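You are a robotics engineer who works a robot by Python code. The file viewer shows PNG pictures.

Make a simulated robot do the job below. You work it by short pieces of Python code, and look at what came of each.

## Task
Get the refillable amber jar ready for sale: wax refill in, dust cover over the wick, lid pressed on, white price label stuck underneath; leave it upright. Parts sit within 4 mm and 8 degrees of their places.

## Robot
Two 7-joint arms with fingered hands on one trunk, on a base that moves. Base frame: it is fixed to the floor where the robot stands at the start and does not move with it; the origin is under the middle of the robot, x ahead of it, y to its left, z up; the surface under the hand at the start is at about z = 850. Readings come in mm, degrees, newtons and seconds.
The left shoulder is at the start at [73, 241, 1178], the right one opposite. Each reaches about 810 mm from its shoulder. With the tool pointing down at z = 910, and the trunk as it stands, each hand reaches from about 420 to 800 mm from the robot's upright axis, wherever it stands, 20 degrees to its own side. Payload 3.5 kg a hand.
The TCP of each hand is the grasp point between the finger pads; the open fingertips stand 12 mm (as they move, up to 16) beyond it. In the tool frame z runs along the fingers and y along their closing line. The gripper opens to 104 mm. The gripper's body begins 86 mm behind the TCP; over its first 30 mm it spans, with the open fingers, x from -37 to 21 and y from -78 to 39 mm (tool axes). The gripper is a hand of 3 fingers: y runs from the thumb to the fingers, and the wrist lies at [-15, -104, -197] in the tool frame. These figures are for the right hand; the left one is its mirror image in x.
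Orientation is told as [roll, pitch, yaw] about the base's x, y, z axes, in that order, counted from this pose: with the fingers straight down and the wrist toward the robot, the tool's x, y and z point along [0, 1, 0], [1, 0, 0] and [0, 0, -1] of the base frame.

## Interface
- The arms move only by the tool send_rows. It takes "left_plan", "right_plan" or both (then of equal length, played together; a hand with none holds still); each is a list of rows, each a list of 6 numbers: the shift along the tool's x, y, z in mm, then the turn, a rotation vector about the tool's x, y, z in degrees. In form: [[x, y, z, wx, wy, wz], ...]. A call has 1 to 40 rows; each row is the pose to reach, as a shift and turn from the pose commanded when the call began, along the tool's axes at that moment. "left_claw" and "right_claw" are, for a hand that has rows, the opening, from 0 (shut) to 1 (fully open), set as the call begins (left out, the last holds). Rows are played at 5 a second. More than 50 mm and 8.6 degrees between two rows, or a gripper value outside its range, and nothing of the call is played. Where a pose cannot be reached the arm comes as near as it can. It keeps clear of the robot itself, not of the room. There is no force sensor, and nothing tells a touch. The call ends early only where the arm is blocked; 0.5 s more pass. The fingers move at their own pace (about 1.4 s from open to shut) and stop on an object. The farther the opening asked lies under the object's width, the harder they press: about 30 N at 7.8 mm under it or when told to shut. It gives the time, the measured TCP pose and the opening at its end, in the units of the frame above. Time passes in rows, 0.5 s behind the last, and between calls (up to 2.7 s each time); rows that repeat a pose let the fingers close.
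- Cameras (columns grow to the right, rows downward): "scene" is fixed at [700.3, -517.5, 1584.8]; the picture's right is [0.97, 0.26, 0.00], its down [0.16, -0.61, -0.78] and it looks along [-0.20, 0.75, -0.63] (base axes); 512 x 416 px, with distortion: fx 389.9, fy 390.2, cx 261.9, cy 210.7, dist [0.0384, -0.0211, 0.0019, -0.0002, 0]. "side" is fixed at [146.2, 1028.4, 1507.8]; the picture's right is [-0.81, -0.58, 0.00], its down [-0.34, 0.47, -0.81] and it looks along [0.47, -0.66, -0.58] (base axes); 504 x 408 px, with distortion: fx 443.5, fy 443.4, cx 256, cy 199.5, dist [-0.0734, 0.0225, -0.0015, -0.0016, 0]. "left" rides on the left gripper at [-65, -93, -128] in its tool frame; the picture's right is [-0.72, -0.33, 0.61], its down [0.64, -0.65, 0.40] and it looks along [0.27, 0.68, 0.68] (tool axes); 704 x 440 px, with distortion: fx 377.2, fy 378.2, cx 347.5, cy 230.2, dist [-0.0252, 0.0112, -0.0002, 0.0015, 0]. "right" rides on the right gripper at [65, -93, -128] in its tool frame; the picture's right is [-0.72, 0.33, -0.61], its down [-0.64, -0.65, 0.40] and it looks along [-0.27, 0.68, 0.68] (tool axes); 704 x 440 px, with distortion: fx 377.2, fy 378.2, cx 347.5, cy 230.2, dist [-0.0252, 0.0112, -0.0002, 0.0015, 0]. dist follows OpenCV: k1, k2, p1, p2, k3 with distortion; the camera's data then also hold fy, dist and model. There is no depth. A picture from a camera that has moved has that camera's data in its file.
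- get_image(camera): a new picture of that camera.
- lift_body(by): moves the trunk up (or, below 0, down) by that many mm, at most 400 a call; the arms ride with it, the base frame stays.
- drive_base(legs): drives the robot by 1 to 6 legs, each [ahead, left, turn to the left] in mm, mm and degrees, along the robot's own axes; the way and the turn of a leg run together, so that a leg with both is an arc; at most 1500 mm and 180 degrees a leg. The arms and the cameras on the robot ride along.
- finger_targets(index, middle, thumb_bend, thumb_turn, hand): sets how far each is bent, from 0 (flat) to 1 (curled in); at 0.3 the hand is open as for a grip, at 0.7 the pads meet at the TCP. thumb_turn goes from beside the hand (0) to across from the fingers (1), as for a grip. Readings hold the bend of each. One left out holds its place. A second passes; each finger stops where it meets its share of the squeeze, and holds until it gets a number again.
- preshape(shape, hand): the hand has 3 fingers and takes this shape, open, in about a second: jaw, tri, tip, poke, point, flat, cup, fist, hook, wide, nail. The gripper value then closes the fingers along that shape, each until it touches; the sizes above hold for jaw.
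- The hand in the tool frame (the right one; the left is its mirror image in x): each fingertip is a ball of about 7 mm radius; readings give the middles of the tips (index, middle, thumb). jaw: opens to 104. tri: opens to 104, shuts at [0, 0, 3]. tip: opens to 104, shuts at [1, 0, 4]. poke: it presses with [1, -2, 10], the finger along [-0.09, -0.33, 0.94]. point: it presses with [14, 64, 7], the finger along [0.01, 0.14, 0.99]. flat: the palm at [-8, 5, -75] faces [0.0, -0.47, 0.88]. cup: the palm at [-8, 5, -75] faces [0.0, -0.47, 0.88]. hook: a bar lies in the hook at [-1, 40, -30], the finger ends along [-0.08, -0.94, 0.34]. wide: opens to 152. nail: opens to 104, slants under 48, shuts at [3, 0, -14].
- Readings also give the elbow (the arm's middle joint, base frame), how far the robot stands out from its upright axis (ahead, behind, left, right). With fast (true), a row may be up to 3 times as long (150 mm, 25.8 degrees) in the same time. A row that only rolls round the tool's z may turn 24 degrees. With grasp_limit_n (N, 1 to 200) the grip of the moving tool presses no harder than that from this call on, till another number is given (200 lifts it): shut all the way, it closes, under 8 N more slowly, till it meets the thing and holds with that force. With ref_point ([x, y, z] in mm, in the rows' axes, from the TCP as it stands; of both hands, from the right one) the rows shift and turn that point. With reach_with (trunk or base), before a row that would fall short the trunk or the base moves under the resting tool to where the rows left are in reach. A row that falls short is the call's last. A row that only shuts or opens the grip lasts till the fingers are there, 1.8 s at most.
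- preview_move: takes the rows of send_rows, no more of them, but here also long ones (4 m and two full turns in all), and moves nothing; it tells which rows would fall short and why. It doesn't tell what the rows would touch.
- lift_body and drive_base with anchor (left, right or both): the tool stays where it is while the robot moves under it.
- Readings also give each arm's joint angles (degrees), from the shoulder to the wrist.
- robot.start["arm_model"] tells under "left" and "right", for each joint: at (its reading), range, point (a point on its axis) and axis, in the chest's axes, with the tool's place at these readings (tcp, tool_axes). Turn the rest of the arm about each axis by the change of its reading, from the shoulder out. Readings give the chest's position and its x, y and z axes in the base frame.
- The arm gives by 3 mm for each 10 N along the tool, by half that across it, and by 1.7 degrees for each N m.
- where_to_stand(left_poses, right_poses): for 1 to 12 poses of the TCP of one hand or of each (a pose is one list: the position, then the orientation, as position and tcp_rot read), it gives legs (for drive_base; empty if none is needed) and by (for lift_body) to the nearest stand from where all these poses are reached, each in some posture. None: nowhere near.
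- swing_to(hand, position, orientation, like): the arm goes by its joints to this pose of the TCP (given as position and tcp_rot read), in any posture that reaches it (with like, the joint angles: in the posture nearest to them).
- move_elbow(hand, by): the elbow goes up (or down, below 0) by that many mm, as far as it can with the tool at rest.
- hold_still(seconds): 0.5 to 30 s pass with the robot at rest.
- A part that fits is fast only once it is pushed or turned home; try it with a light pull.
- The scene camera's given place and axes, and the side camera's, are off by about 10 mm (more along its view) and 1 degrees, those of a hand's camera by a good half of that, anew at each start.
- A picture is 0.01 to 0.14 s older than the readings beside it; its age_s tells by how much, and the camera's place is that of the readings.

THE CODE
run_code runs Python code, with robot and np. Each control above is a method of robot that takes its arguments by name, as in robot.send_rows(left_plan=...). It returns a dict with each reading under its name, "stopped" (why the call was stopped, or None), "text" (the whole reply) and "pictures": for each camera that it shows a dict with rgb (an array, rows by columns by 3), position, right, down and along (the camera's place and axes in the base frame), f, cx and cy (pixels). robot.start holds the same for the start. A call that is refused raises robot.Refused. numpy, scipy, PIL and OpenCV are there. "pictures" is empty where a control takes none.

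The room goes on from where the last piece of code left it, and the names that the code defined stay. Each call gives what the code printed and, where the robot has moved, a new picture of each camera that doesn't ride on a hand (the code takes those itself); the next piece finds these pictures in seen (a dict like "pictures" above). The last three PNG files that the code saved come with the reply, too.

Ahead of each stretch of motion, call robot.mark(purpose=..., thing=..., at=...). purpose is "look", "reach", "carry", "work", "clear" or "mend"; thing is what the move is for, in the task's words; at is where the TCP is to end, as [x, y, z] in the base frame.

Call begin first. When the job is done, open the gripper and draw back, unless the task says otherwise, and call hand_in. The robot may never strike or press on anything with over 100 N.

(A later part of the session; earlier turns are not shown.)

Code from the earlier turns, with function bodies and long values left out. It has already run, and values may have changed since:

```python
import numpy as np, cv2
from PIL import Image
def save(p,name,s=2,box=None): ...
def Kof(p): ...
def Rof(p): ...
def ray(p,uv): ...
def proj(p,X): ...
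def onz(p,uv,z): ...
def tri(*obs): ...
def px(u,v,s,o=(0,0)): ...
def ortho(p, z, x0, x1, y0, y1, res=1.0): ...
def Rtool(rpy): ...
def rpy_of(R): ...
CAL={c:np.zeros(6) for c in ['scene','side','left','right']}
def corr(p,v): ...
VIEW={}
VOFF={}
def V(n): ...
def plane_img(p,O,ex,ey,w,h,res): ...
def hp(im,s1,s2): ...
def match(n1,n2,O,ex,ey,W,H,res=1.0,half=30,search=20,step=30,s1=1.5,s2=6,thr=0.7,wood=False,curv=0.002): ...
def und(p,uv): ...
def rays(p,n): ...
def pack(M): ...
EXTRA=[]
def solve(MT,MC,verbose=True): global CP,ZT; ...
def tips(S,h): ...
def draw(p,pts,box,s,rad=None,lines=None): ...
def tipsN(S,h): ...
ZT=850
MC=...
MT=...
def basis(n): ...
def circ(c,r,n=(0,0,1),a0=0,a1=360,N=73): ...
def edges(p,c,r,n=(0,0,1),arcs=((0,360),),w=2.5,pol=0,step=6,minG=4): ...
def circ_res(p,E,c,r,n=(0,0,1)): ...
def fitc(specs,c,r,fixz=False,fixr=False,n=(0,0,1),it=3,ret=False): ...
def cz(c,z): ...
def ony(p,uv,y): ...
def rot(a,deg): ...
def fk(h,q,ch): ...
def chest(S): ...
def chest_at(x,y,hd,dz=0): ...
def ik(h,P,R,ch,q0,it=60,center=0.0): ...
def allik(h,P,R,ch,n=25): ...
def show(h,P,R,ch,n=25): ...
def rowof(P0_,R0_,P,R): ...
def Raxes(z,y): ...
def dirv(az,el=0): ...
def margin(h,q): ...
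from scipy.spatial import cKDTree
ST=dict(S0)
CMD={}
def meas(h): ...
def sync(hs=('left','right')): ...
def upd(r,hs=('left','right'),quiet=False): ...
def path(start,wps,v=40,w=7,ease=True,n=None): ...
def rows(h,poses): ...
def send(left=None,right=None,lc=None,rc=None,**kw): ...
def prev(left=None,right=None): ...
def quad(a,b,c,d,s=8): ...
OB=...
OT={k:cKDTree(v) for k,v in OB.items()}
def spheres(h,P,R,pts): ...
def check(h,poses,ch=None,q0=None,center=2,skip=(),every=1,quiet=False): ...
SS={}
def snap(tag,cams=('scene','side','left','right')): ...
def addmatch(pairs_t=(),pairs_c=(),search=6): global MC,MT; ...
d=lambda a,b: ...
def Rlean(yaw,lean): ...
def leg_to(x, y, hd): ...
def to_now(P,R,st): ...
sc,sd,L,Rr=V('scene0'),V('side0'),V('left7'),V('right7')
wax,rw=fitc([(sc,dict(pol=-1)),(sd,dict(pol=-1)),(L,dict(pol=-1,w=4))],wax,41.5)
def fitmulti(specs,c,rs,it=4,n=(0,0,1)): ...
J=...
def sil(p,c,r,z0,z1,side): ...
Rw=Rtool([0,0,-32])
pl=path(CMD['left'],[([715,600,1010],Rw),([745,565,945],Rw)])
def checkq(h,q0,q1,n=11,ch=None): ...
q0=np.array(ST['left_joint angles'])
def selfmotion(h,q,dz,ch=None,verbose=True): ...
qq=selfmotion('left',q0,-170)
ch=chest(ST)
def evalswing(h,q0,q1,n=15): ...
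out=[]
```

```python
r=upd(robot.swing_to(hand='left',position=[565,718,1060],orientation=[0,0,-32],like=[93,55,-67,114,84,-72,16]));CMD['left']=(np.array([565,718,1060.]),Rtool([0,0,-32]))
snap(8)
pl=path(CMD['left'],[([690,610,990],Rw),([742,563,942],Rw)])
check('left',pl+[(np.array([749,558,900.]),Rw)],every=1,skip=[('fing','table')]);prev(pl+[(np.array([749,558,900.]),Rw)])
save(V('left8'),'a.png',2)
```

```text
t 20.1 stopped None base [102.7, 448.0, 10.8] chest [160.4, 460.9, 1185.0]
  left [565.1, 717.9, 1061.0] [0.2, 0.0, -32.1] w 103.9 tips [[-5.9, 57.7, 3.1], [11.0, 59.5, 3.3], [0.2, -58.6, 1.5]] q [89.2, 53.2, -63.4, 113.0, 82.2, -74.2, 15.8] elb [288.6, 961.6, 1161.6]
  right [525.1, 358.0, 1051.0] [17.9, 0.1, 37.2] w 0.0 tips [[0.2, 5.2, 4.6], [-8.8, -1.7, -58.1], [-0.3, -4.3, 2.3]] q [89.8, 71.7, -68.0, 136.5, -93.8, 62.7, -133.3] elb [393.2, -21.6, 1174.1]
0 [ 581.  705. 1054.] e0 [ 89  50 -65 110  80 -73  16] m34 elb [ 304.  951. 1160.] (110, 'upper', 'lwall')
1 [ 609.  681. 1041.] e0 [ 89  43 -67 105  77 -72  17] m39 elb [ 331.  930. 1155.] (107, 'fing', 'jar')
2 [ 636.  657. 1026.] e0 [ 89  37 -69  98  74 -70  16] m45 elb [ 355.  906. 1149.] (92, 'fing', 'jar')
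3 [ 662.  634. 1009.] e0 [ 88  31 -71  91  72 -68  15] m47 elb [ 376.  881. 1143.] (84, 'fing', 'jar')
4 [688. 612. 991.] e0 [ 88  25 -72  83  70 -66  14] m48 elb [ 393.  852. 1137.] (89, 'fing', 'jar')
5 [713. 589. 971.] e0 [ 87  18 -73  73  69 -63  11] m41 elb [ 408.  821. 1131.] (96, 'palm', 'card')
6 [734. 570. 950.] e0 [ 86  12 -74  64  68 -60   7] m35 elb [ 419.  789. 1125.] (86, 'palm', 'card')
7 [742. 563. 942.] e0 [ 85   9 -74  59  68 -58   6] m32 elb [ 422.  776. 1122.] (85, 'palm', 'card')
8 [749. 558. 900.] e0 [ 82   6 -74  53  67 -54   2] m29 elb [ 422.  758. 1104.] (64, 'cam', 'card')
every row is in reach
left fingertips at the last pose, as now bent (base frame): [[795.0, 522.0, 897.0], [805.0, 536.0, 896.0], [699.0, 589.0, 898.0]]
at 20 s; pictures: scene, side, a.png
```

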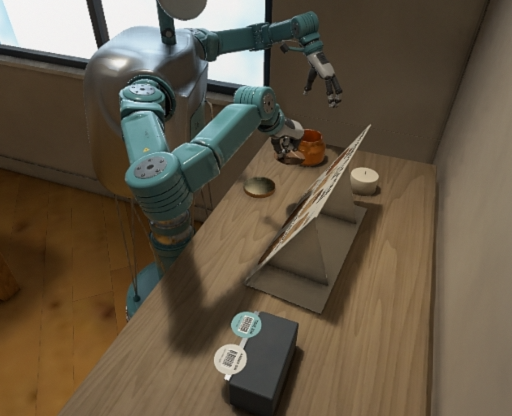

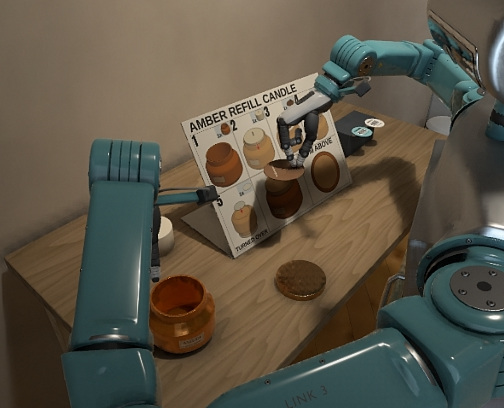

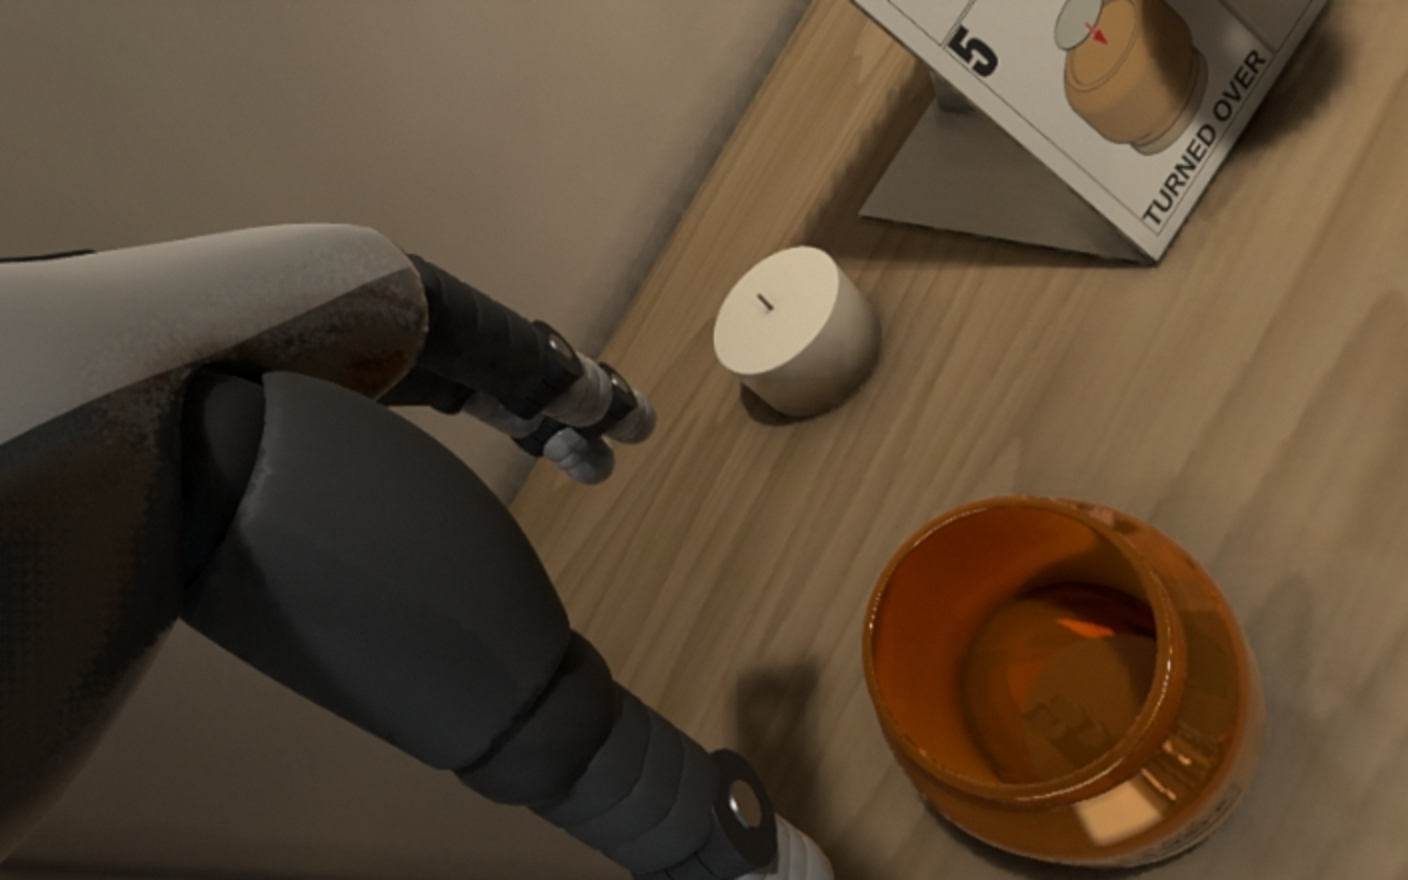

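```python
L=V('left8');fitc([(L,dict(pol=-1,w=4))],wax,41.5,fixz=True)
fitmulti([(Rr,0,0,dict(pol=1,w=2)),(L,0,0,dict(pol=1,w=2,arcs=((170,250),))),(L,1,0,dict(pol=1,w=2.5,arcs=((-60,40),)))],J,[43,46.7])
pl=path(CMD['left'],[([695,605,985],Rw),([747,560,935],Rw)])
send(left=pl,lc=1.0);snap(9)
L=V('left9');c9,_=fitc([(L,dict(pol=-1,w=5))],wax,41.55,fixz=True)
Image.fromarray(draw(L,tips(ST,'left'),(200,120,600,440),4,7,lines=[circ(wax,41.55)])).save('a.png')
```

```text
c [750.9 560.  903.7] r 41.61 n [60] med 0.08
[548.56, 687.05, 939.4] [42.96, 48.05] [58, 7, 16] med 0.21
t 22.4 stopped None base [102.7, 448.0, 10.8] chest [160.9, 461.5, 1181.9]
  left [746.4, 559.9, 934.7] [0.2, 0.1, -31.9] w 103.9 tips [[-5.9, 57.7, 3.1], [11.0, 59.5, 3.3], [0.2, -58.6, 1.5]] q [85.8, 7.4, -74.9, 56.2, 69.3, -57.1, 4.5] elb [425.1, 768.9, 1121.6]
  err left [-0.6 -0.1 -0.3] [ 0.2 -0.   0.1]
c [752.  559.3 903.7] r 41.75 n [45] med 0.13
at 22 s; pictures: scene, side, a.png
```

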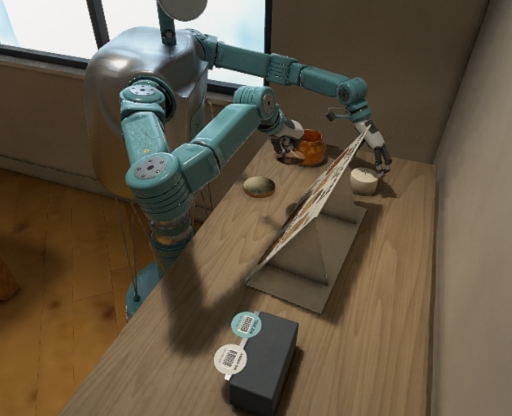

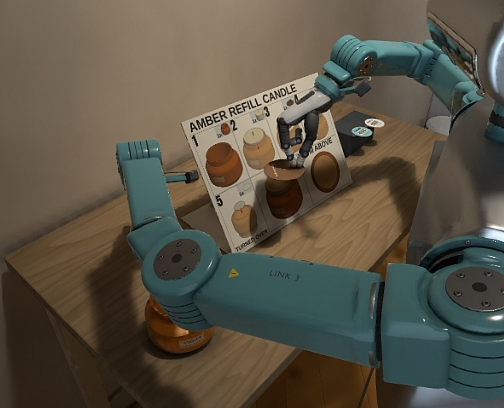

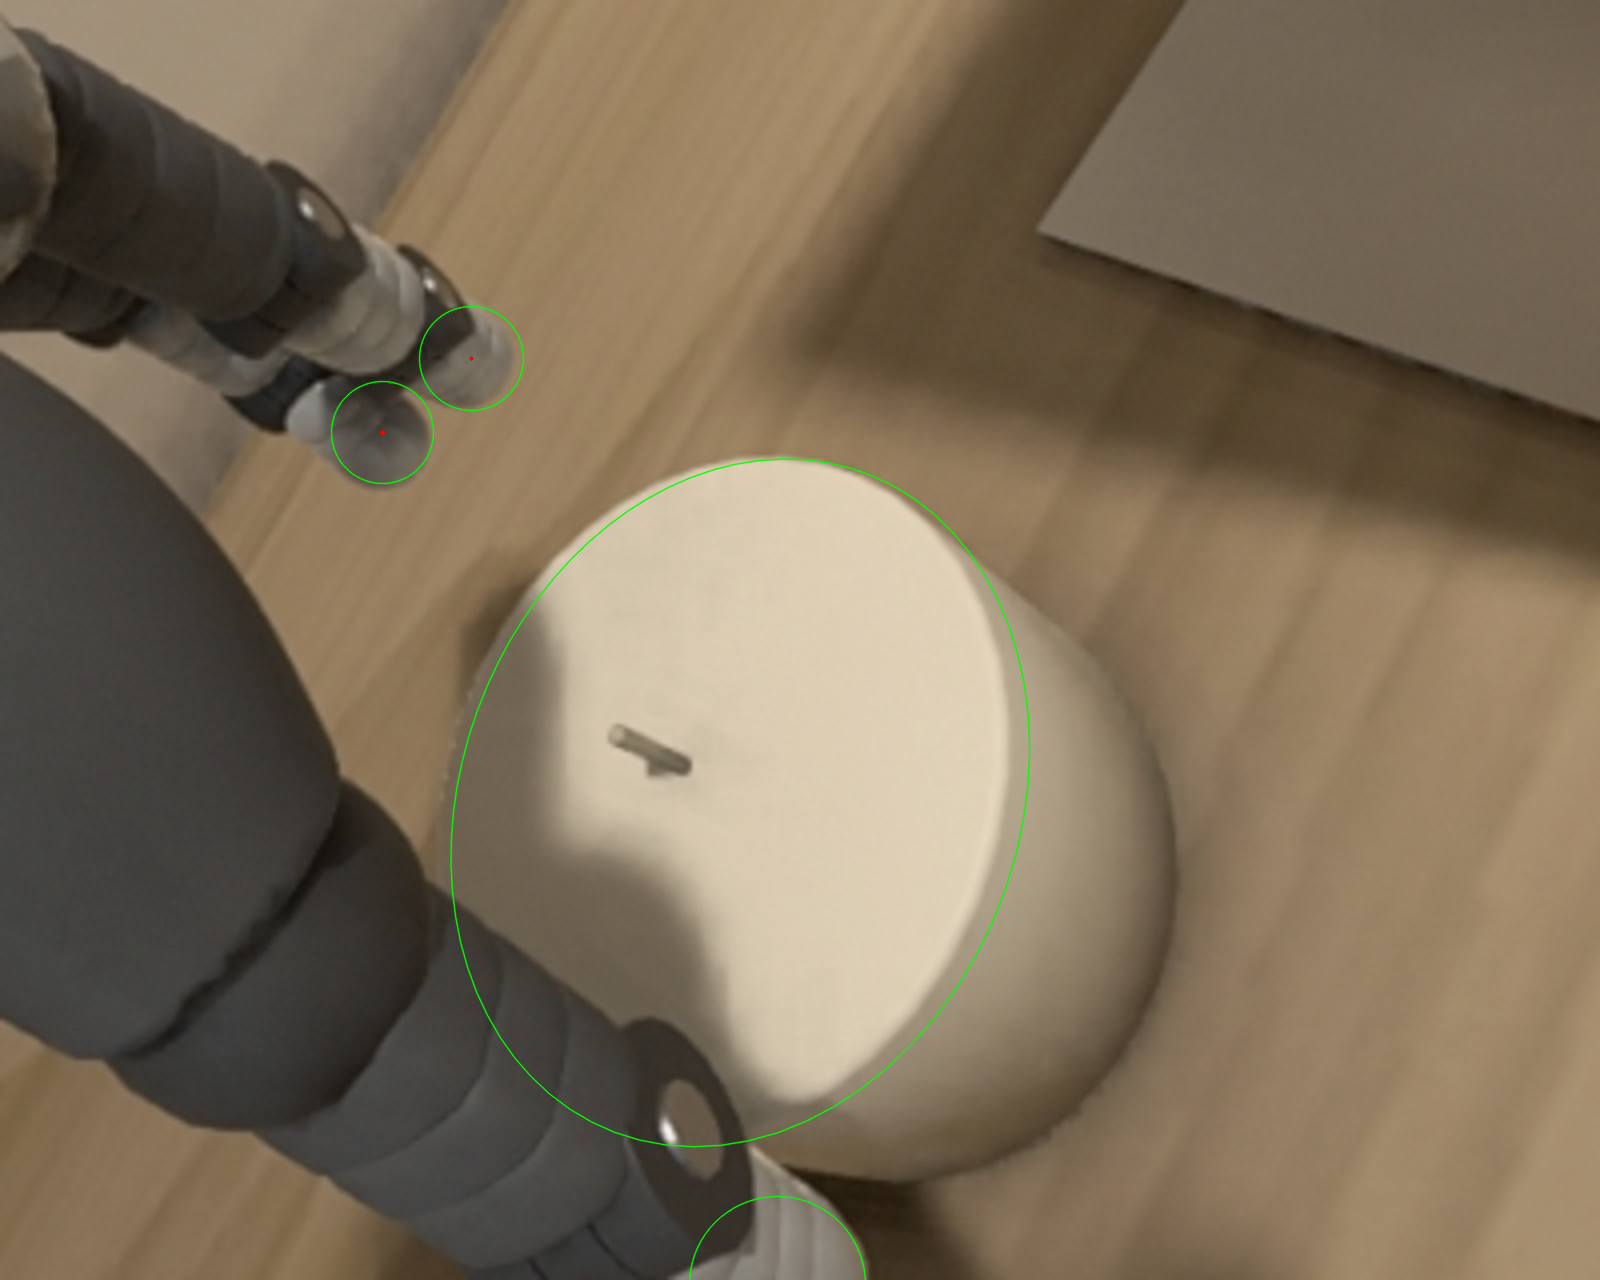

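```python
addmatch([('scene0','left8'),('side0','left8'),('left7','left8'),('left8','left9'),('left7','left9'),('side0','left9'),('scene0','left9')],[('left6','left8')])
m=match('left8','left9',[950,750,ZT],[0,-1,0],[-1,0,0],350,350,0.5,half=30,search=12,step=20,thr=0.8,wood=True,s1=1.5,curv=0.001);print(len(m));MT+=m
CIRC=[]
Ew={n:edges(V(n),c,41.55,pol=-1,w=2.5) for n,c in[('scene0',wax),('side0',wax),('left7',wax),('left8',wax+[1.5,1.4,0]),('left9',c9)]}
def waxres(W):
    c=wax.copy();r=41.55
    def f(x): return np.concatenate([circ_res(W[n],E[::3],x[:3],x[3]) for n,E in Ew.items()])
    x=np.r_[c,r];f0=f(x);Jm=np.array([(f(x+.1*e)-f0)/.1 for e in np.eye(4)]).T
    return (f0-Jm@np.linalg.lstsq(Jm,f0,rcond=None)[0])/.5
Ew['left9']=Ew['left9'][np.abs(circ_res(V('left9'),Ew['left9'],c9,41.75))<.5]
EXTRA[1:]=[waxres]
solve(MT,MC)
for n in VOFF: print(n,np.round(VOFF[n],2).tolist())
wax,rw=fitc([(V(n),dict(pol=-1,w=3)) for n in Ew],wax+[1,0,0],41.55)
for n in Ew: fitc([(V(n),dict(pol=-1,w=4))],wax,41.55,fixz=True)
```

```text
card left6 left8 6 [0.8 1.2 1. ]
table scene0 left8 36 [1.7 1.  0. ]
table side0 left8 90 [1.8 1.4 0. ]
table left7 left8 106 [1.4 1.4 0. ]
table left8 left9 28 [ 1.4 -1.5  0. ]
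table left7 left9 35 [3.3 0.  0. ]
table side0 left9 27 [ 3.4 -0.1  0. ]
table scene0 left9 26 [ 3.1 -0.4  0. ]
61
scene [5.82, 7.33, 18.58, 0.26, 0.37, -1.29] +- [1.1, 0.79, 1.14, 0.03, 0.06, 0.05]
side [-0.15, 0.04, 10.96, -0.23, 0.03, -0.62] +- [1.21, 0.72, 1.19, 0.03, 0.06, 0.04]
left [8.25, 6.76, 4.9, 0.79, -0.62, -0.5] +- [0.81, 0.57, 0.7, 0.07, 0.07, 0.07]
right [4.9, -0.94, 0.5, -0.05, 0.36, -0.87] +- [0.52, 0.57, 0.64, 0.07, 0.08, 0.07]
ZT 849.9973213701463 0.7291798669497924 med 0.10573940676970445
left0 [1.1, 0.3, 0.18, -0.0, 0.0, 0.02]
right0 [0.02, -0.09, 0.47, -0.02, 0.06, -0.01]
left1 [-0.37, -0.11, 0.02, 0.02, -0.08, 0.0]
right1 [0.71, -1.33, 0.12, 0.01, -0.05, -0.01]
right2 [-0.15, 0.31, -0.66, 0.0, 0.0, -0.01]
right3 [-0.01, -0.37, -0.13, 0.21, 0.03, 0.01]
right5 [0.02, 0.35, -0.05, -0.04, -0.01, -0.03]
left6 [-0.72, 0.15, -0.22, -0.02, -0.07, -0.14]
right6 [0.06, 0.62, 0.14, -0.01, -0.01, -0.01]
left7 [-0.2, -0.4, 0.74, -0.0, 0.05, -0.02]
right7 [-0.31, -0.24, -0.03, -0.05, 0.0, 0.05]
left8 [0.29, -0.22, 0.02, 0.06, 0.06, 0.02]
left9 [1.43, 0.33, -0.44, -0.02, 0.0, 0.05]
c [749.9 558.7 903.3] r 41.58 n [60, 60, 60, 60, 43] med 0.06
c [749.6 558.4 903.3] r 41.81 n [60] med 0.04
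c [749.8 558.6 903.3] r 41.47 n [60] med 0.05
c [749.9 558.7 903.3] r 41.59 n [60] med 0.04
c [749.9 558.8 903.3] r 41.58 n [60] med 0.08
c [749.9 558.7 903.3] r 41.60 n [43] med 0.12
at 22 s; pictures: none, as the robot has not moved
```

```python
def vpose(n):
    # tool pose implied by a calibrated hand view
    h,p=VIEW[n];S=SS[n[len(h):]];a=corr(p,CAL[h]);b=V(n)
    Rd=Rof(b)@Rof(a).T;P=np.array(S[h+'_position']);R=Rtool(S[h+'_tcp_rot'])
    return b['position']+Rd@(P-a['position']),Rd@R
print(vpose('left9')[0]-CMD['left'][0],vpose('left8')[0]-[565,718,1060])
Pg=cz(wax,903.3-9.0+3)-Rw@[1.3,0,0]+[1.0,.3,0]
send(left=path(CMD['left'],[(Pg,Rw)],v=20))
send(left=[CMD['left']],lc=0.70,grasp_limit_n=25)
snap(10,['left'])
robot.mark(purpose='carry',thing='wax refill',at=[548,685,952])
send(left=path(CMD['left'],[(Pg+[0,0,20],Rw)],v=14));snap(11)
L=V('left11');Image.fromarray(np.hstack([draw(V('left10'),None,(220,150,520,440),3),draw(L,tips(ST,'left'),(220,150,520,440),3,7)])).save('a.png')
save(V('right11'),'b.png',3,(200,60,500,260))
```

```text
[-1.9 -0.3 -1. ] [-0.1 -0.6  0.8]
t 23.7 stopped None base [102.7, 448.0, 10.8] chest [161.0, 461.4, 1181.9]
  left [749.5, 558.7, 895.2] [0.2, 0.1, -31.9] w 103.9 tips [[-5.9, 57.7, 3.1], [11.0, 59.5, 3.3], [0.2, -58.6, 1.5]] q [82.4, 5.6, -75.2, 52.2, 67.9, -53.2, 2.2] elb [421.3, 757.9, 1101.0]
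  err left [-0.7  0.8 -2.1] [ 0.2 -0.   0.1]
t 24.8 stopped None base [102.7, 448.0, 10.8] chest [160.8, 461.4, 1181.9]
  left [749.5, 558.7, 895.7] [0.2, 0.1, -31.9] w 81.0 tips [[-6.6, 46.5, 5.3], [10.7, 45.9, 3.6], [0.2, -44.6, 3.5]] q [82.4, 5.6, -75.2, 52.2, 67.9, -53.3, 2.3] elb [421.3, 757.9, 1101.0]
  err left [-0.7  0.8 -1.6] [ 0.2 -0.   0.1]
t 25.9 stopped None base [102.7, 448.0, 10.8] chest [161.3, 461.4, 1181.9]
  left [750.2, 558.8, 916.9] [0.2, 0.1, -31.9] w 80.5 tips [[-6.6, 46.5, 5.3], [10.7, 45.9, 3.6], [0.2, -44.6, 3.5]] q [84.1, 5.9, -74.3, 53.2, 68.4, -55.5, 2.7] elb [423.7, 759.3, 1116.0]
  err left [-0.   0.9 -0.4] [ 0.2 -0.   0.1]
at 26 s; pictures: scene, side, a.png, b.png
```

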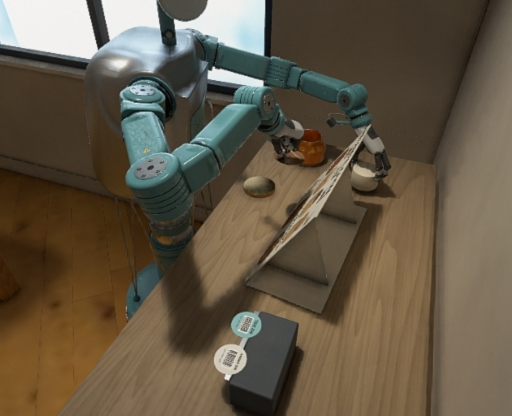

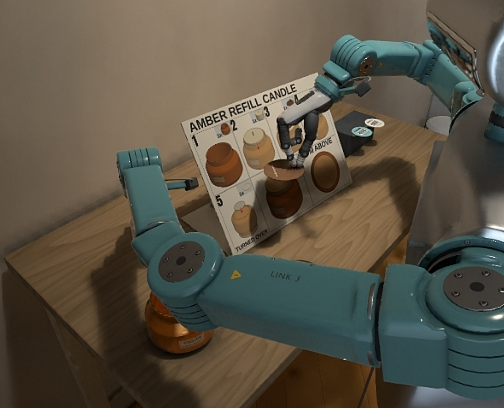

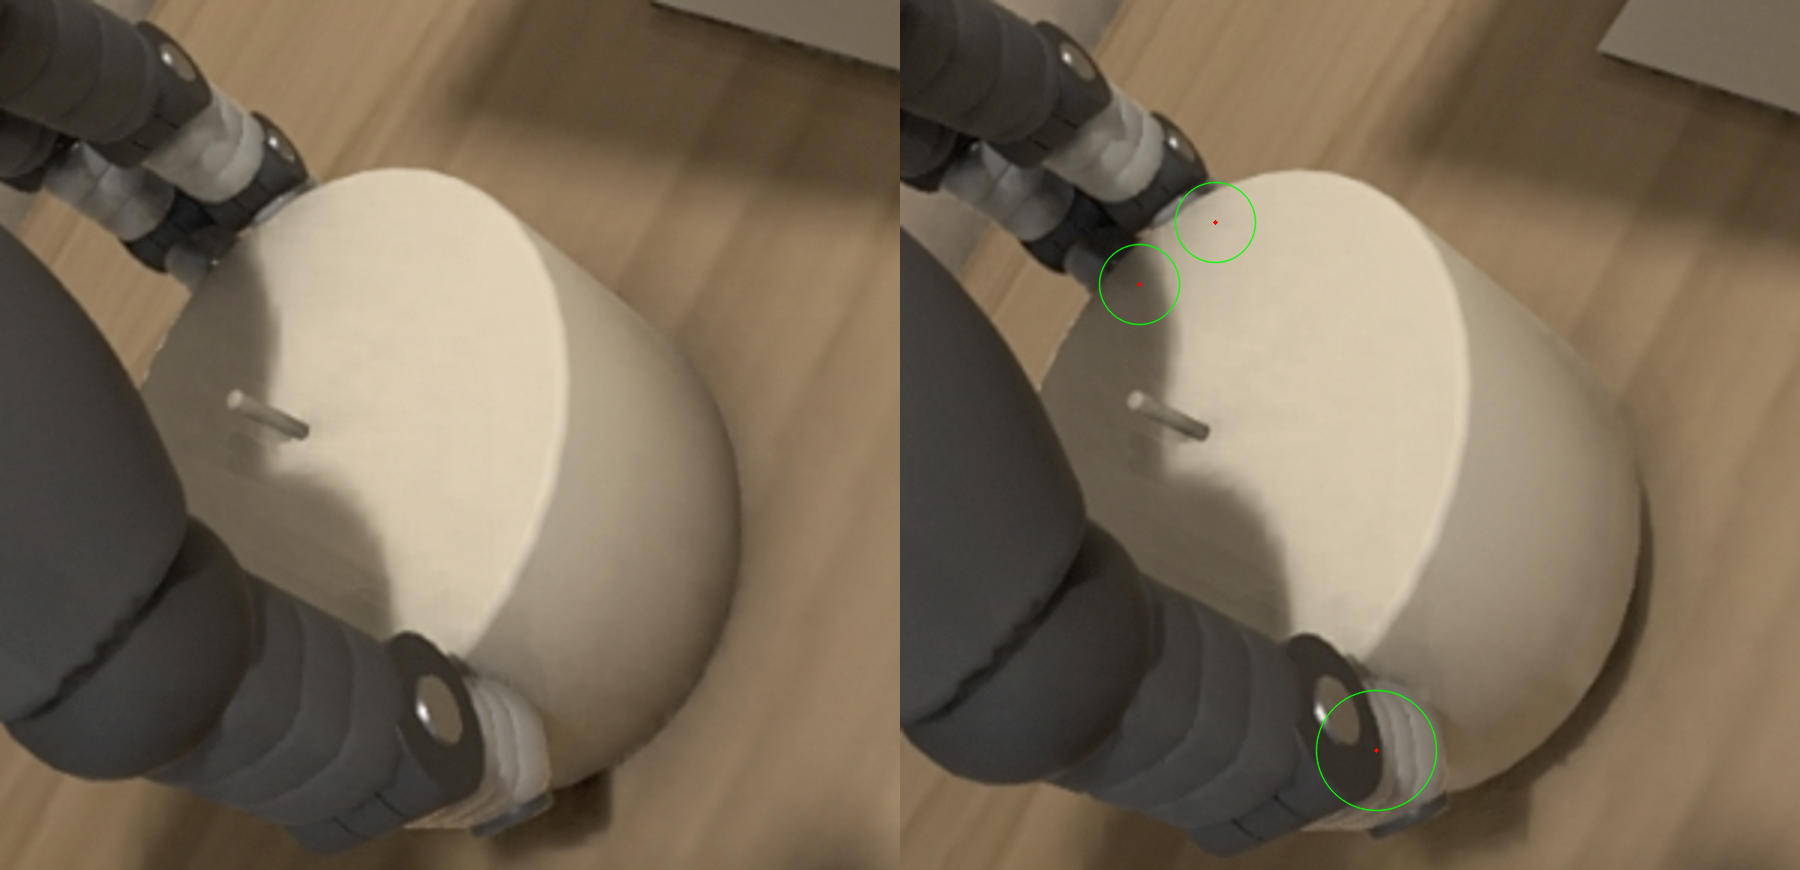

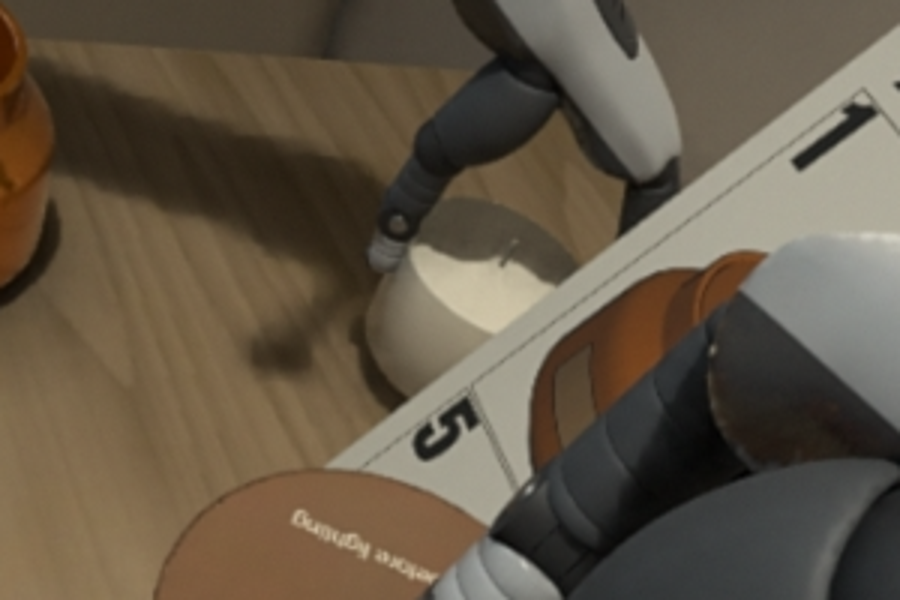

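```python
J=np.array([548.6,685.6,940.3])
Pj=cz(J,993.5)-Rw@[1.3,.7,0]+[.7,0,0]
pl=path(CMD['left'],[([728,572,975],Rw),([640,628,1014],Rw),(Pj+[8,-5,16],Rw),(Pj,Rw)],v=32)
check('left',pl,every=3);send(left=pl);snap(12)
P,R=meas('left');wt=P+R@[1.3,.7,-6.5];wb=P+R@[1.3,.7,46.8]
ln=[circ(J,43),circ(J,46.8),circ(wt,41.55),circ(wb,41.55)]
Image.fromarray(draw(V('left12'),None,(230,170,560,440),5,lines=ln)).save('a.png')
Image.fromarray(draw(V('right12'),None,(60,0,260,180),7,lines=ln)).save('b.png')
```

```text
0 [747. 560. 933.] e0 [ 85   8 -74  57  68 -58   4] m31 elb [ 425.  769. 1118.] (77, 'cam', 'card')
3 [698. 591. 998.] e0 [ 89  20 -72  79  69 -67  14] m43 elb [ 405.  834. 1139.] (93, 'fing', 'card')
6 [ 623.  639. 1014.] e0 [ 88  36 -70 103  71 -71  21] m41 elb [ 357.  904. 1140.] (79, 'fing', 'jar')
9 [ 551.  683. 1003.] e0 [ 84  52 -68 120  73 -69  24] m24 elb [ 293.  957. 1137.] (66, 'fing', 'jar')
10 [548. 685. 994.] e0 [ 83  53 -68 121  72 -68  24] m23 elb [ 288.  960. 1134.] (57, 'fing', 'jar')
t 28.5 stopped None base [102.7, 448.0, 10.8] chest [159.6, 461.8, 1183.8]
  left [548.3, 684.5, 994.2] [0.2, 0.0, -31.9] w 80.5 tips [[-6.6, 46.5, 5.3], [10.7, 45.9, 3.6], [0.2, -44.6, 3.5]] q [82.7, 52.9, -69.1, 120.9, 71.1, -67.8, 24.5] elb [287.6, 959.1, 1135.7]
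  err left [ 0.3 -0.4  0.7] [ 0.2 -0.1  0.1]
at 28 s; pictures: scene, side, a.png, b.png
```

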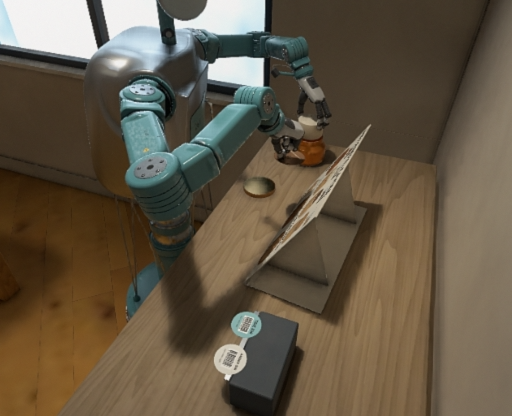

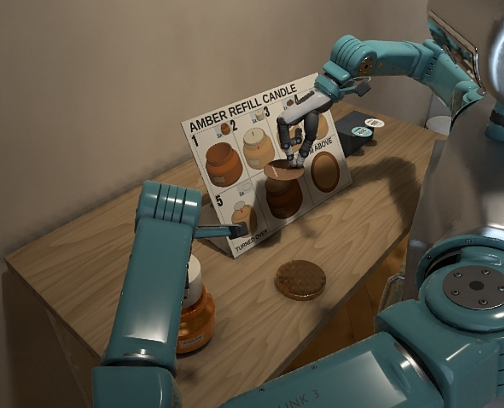

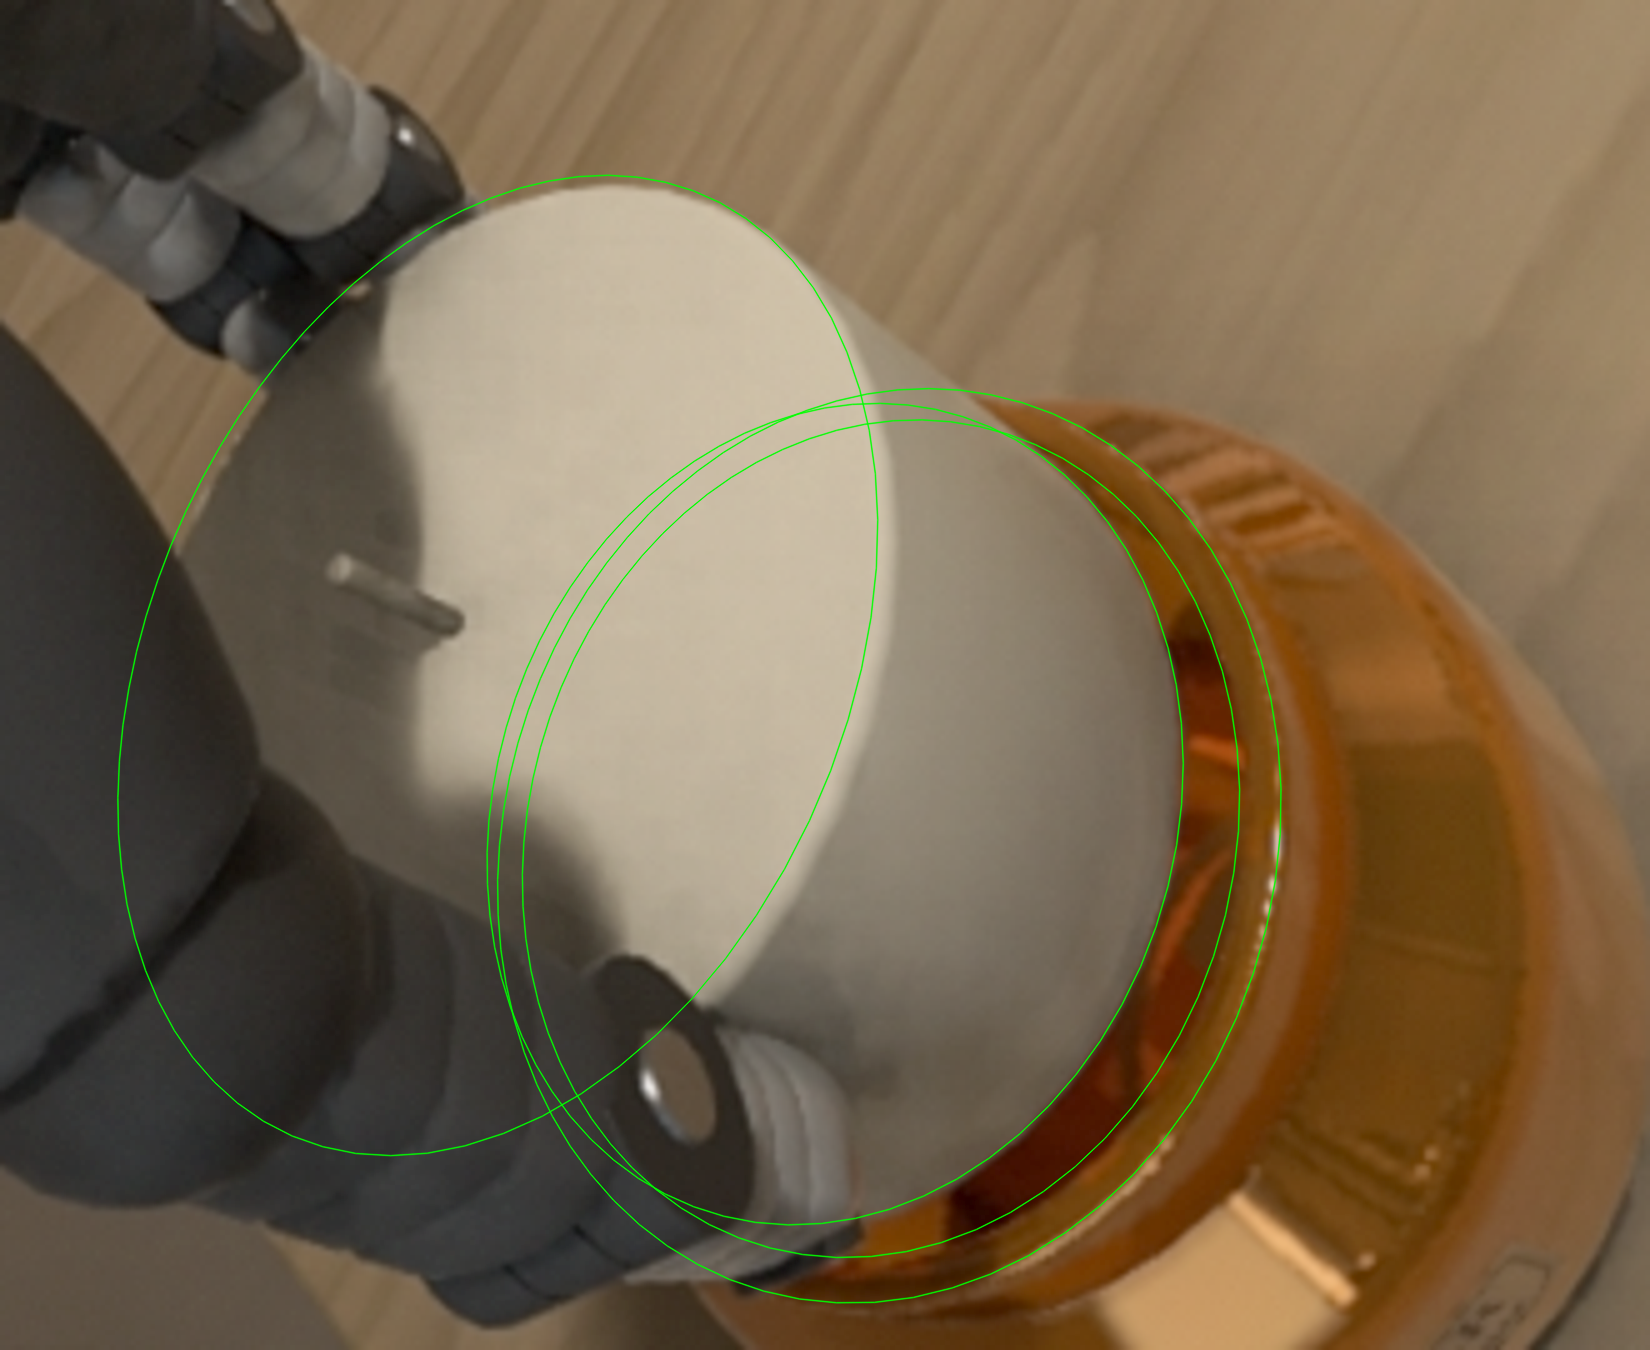

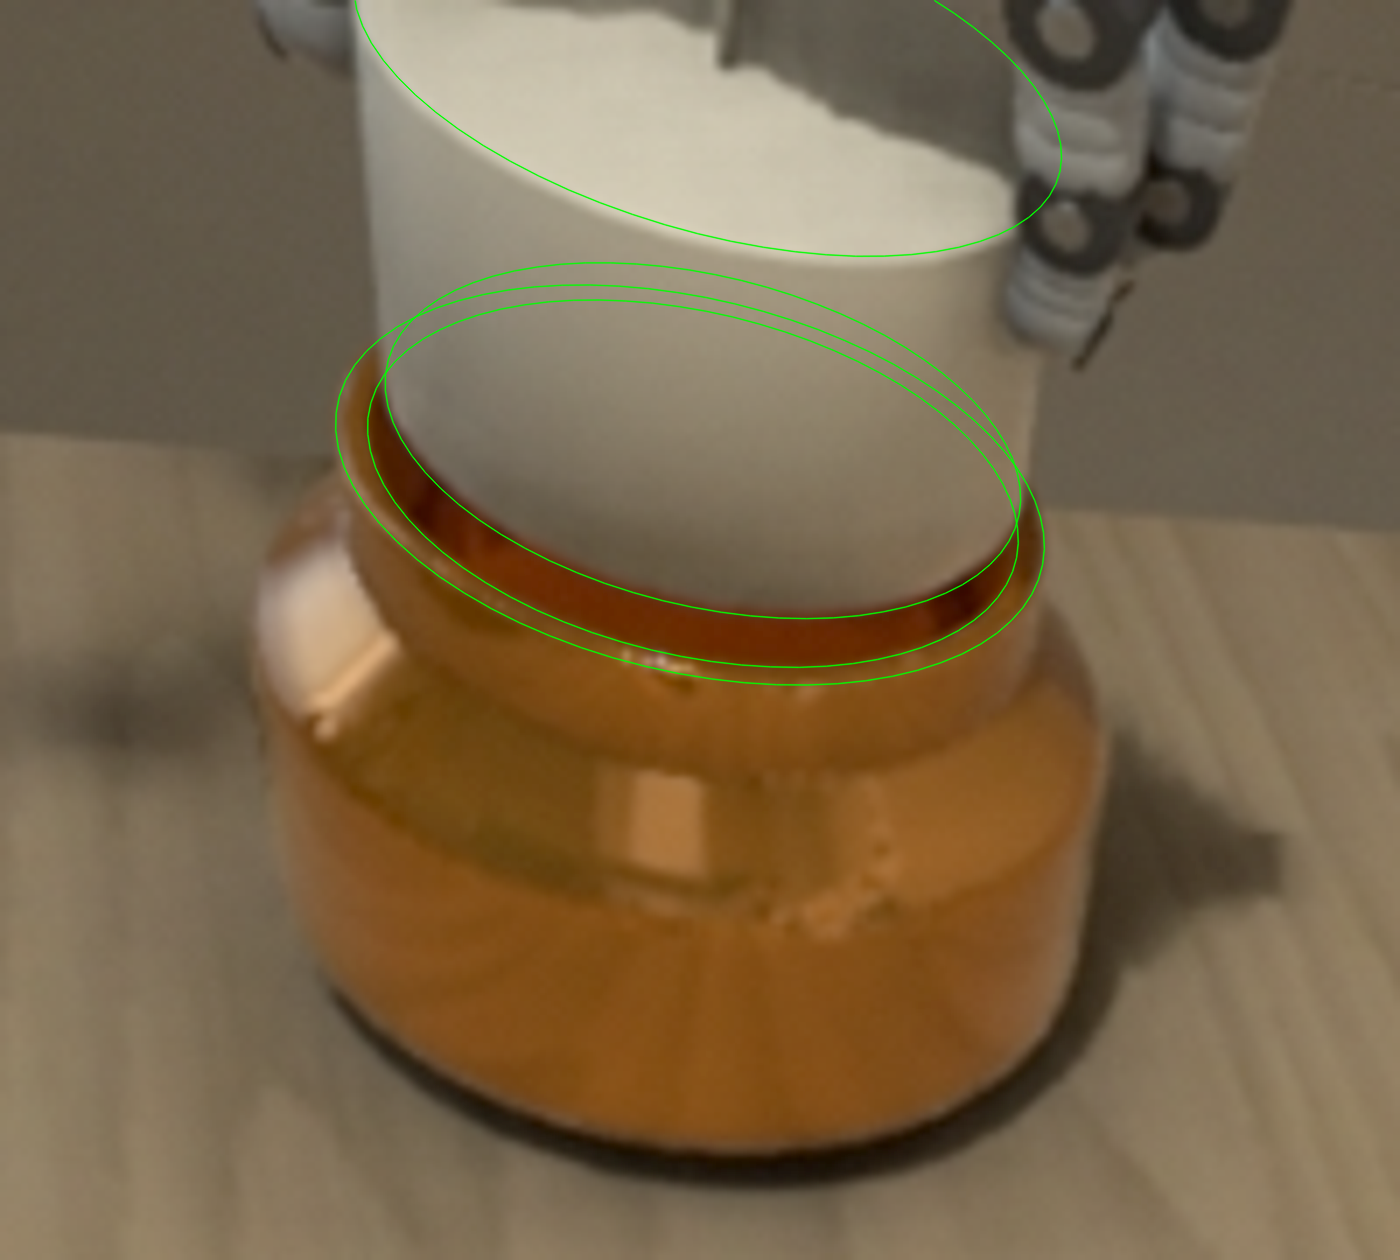

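```python
addmatch([('scene0','left12'),('side0','left12'),('left8','left12'),('right7','right12'),('side0','right12')])
solve(MT,MC,False);print(VOFF['left12'],VOFF['right12'],vpose('left12')[0]-CMD['left'][0])
L,Rr=V('left12'),V('right12')
Jn,rs=fitmulti([(V('right7'),0,0,dict(pol=1,w=2)),(V('side0'),0,0,dict(pol=1,w=1.2)),(V('left7'),0,0,dict(pol=1,w=2,arcs=((180,250),))),(V('left8'),0,0,dict(pol=1,w=2,arcs=((170,250),))),(L,0,0,dict(pol=1,w=2.5,arcs=((150,200),)))],J,[43])
b,rb=fitc([(L,dict(pol=-1,w=3,arcs=((140,260),))),(Rr,dict(pol=-1,w=2,arcs=((175,330),)))],wb,41.3)
t,rt=fitc([(L,dict(pol=-1,w=5,arcs=((170,310),))),(Rr,dict(pol=-1,w=2,arcs=((175,300),)))],wt,41.55,fixr=True)
```

```text
table scene0 left12 33 [-1.5  0.7  0. ]
table side0 left12 48 [-1.3  0.3  0. ]
table left8 left12 48 [-1.4  0.3  0. ]
table right7 right12 193 [0.4 0.2 0. ]
table side0 right12 83 [0.4 0.2 0. ]
[-0.2 -0.2  0.1  0.  -0.  -0. ] [-0.2 -0.1 -0.1 -0.  -0.   0. ] [ 0.6 -0.5  0.9]
[548.65, 685.67, 940.34] [42.94] [58, 60, 11, 13, 7] med 0.18
c [549.8 685.6 948.4] r 41.47 n [20, 25] med 0.17
c [549.5 685.4 999.5] r 41.55 n [23, 19] med 0.07
at 28 s; pictures: none, as the robot has not moved
```

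```python
P,R=CMD['left'];P1=P+[-1.0,.1,0]
pl=[(cz(P1,z),R) for z in(992,988,983,975,966,959,955.5)]
send(left=pl);snap(13)
Image.fromarray(draw(V('left13'),None,(200,140,560,440),3.5,lines=[circ(J,43)])).save('a.png')
Image.fromarray(draw(V('right13'),None,(60,0,260,180),6,lines=[circ(J,43)])).save('b.png')
```

```text
t 30.3 stopped None base [102.7, 448.0, 10.8] chest [159.6, 461.9, 1183.8]
  left [545.9, 684.8, 954.8] [0.2, 0.1, -31.9] w 79.8 tips [[-6.6, 46.5, 5.3], [10.7, 45.9, 3.6], [0.2, -44.6, 3.5]] q [77.8, 53.4, -71.1, 120.7, 66.1, -63.8, 24.3] elb [279.7, 960.1, 1120.9]
  err left [-1.1 -0.2 -0.7] [ 0.2 -0.   0.1]
at 30 s; pictures: scene, side, a.png, b.png
```

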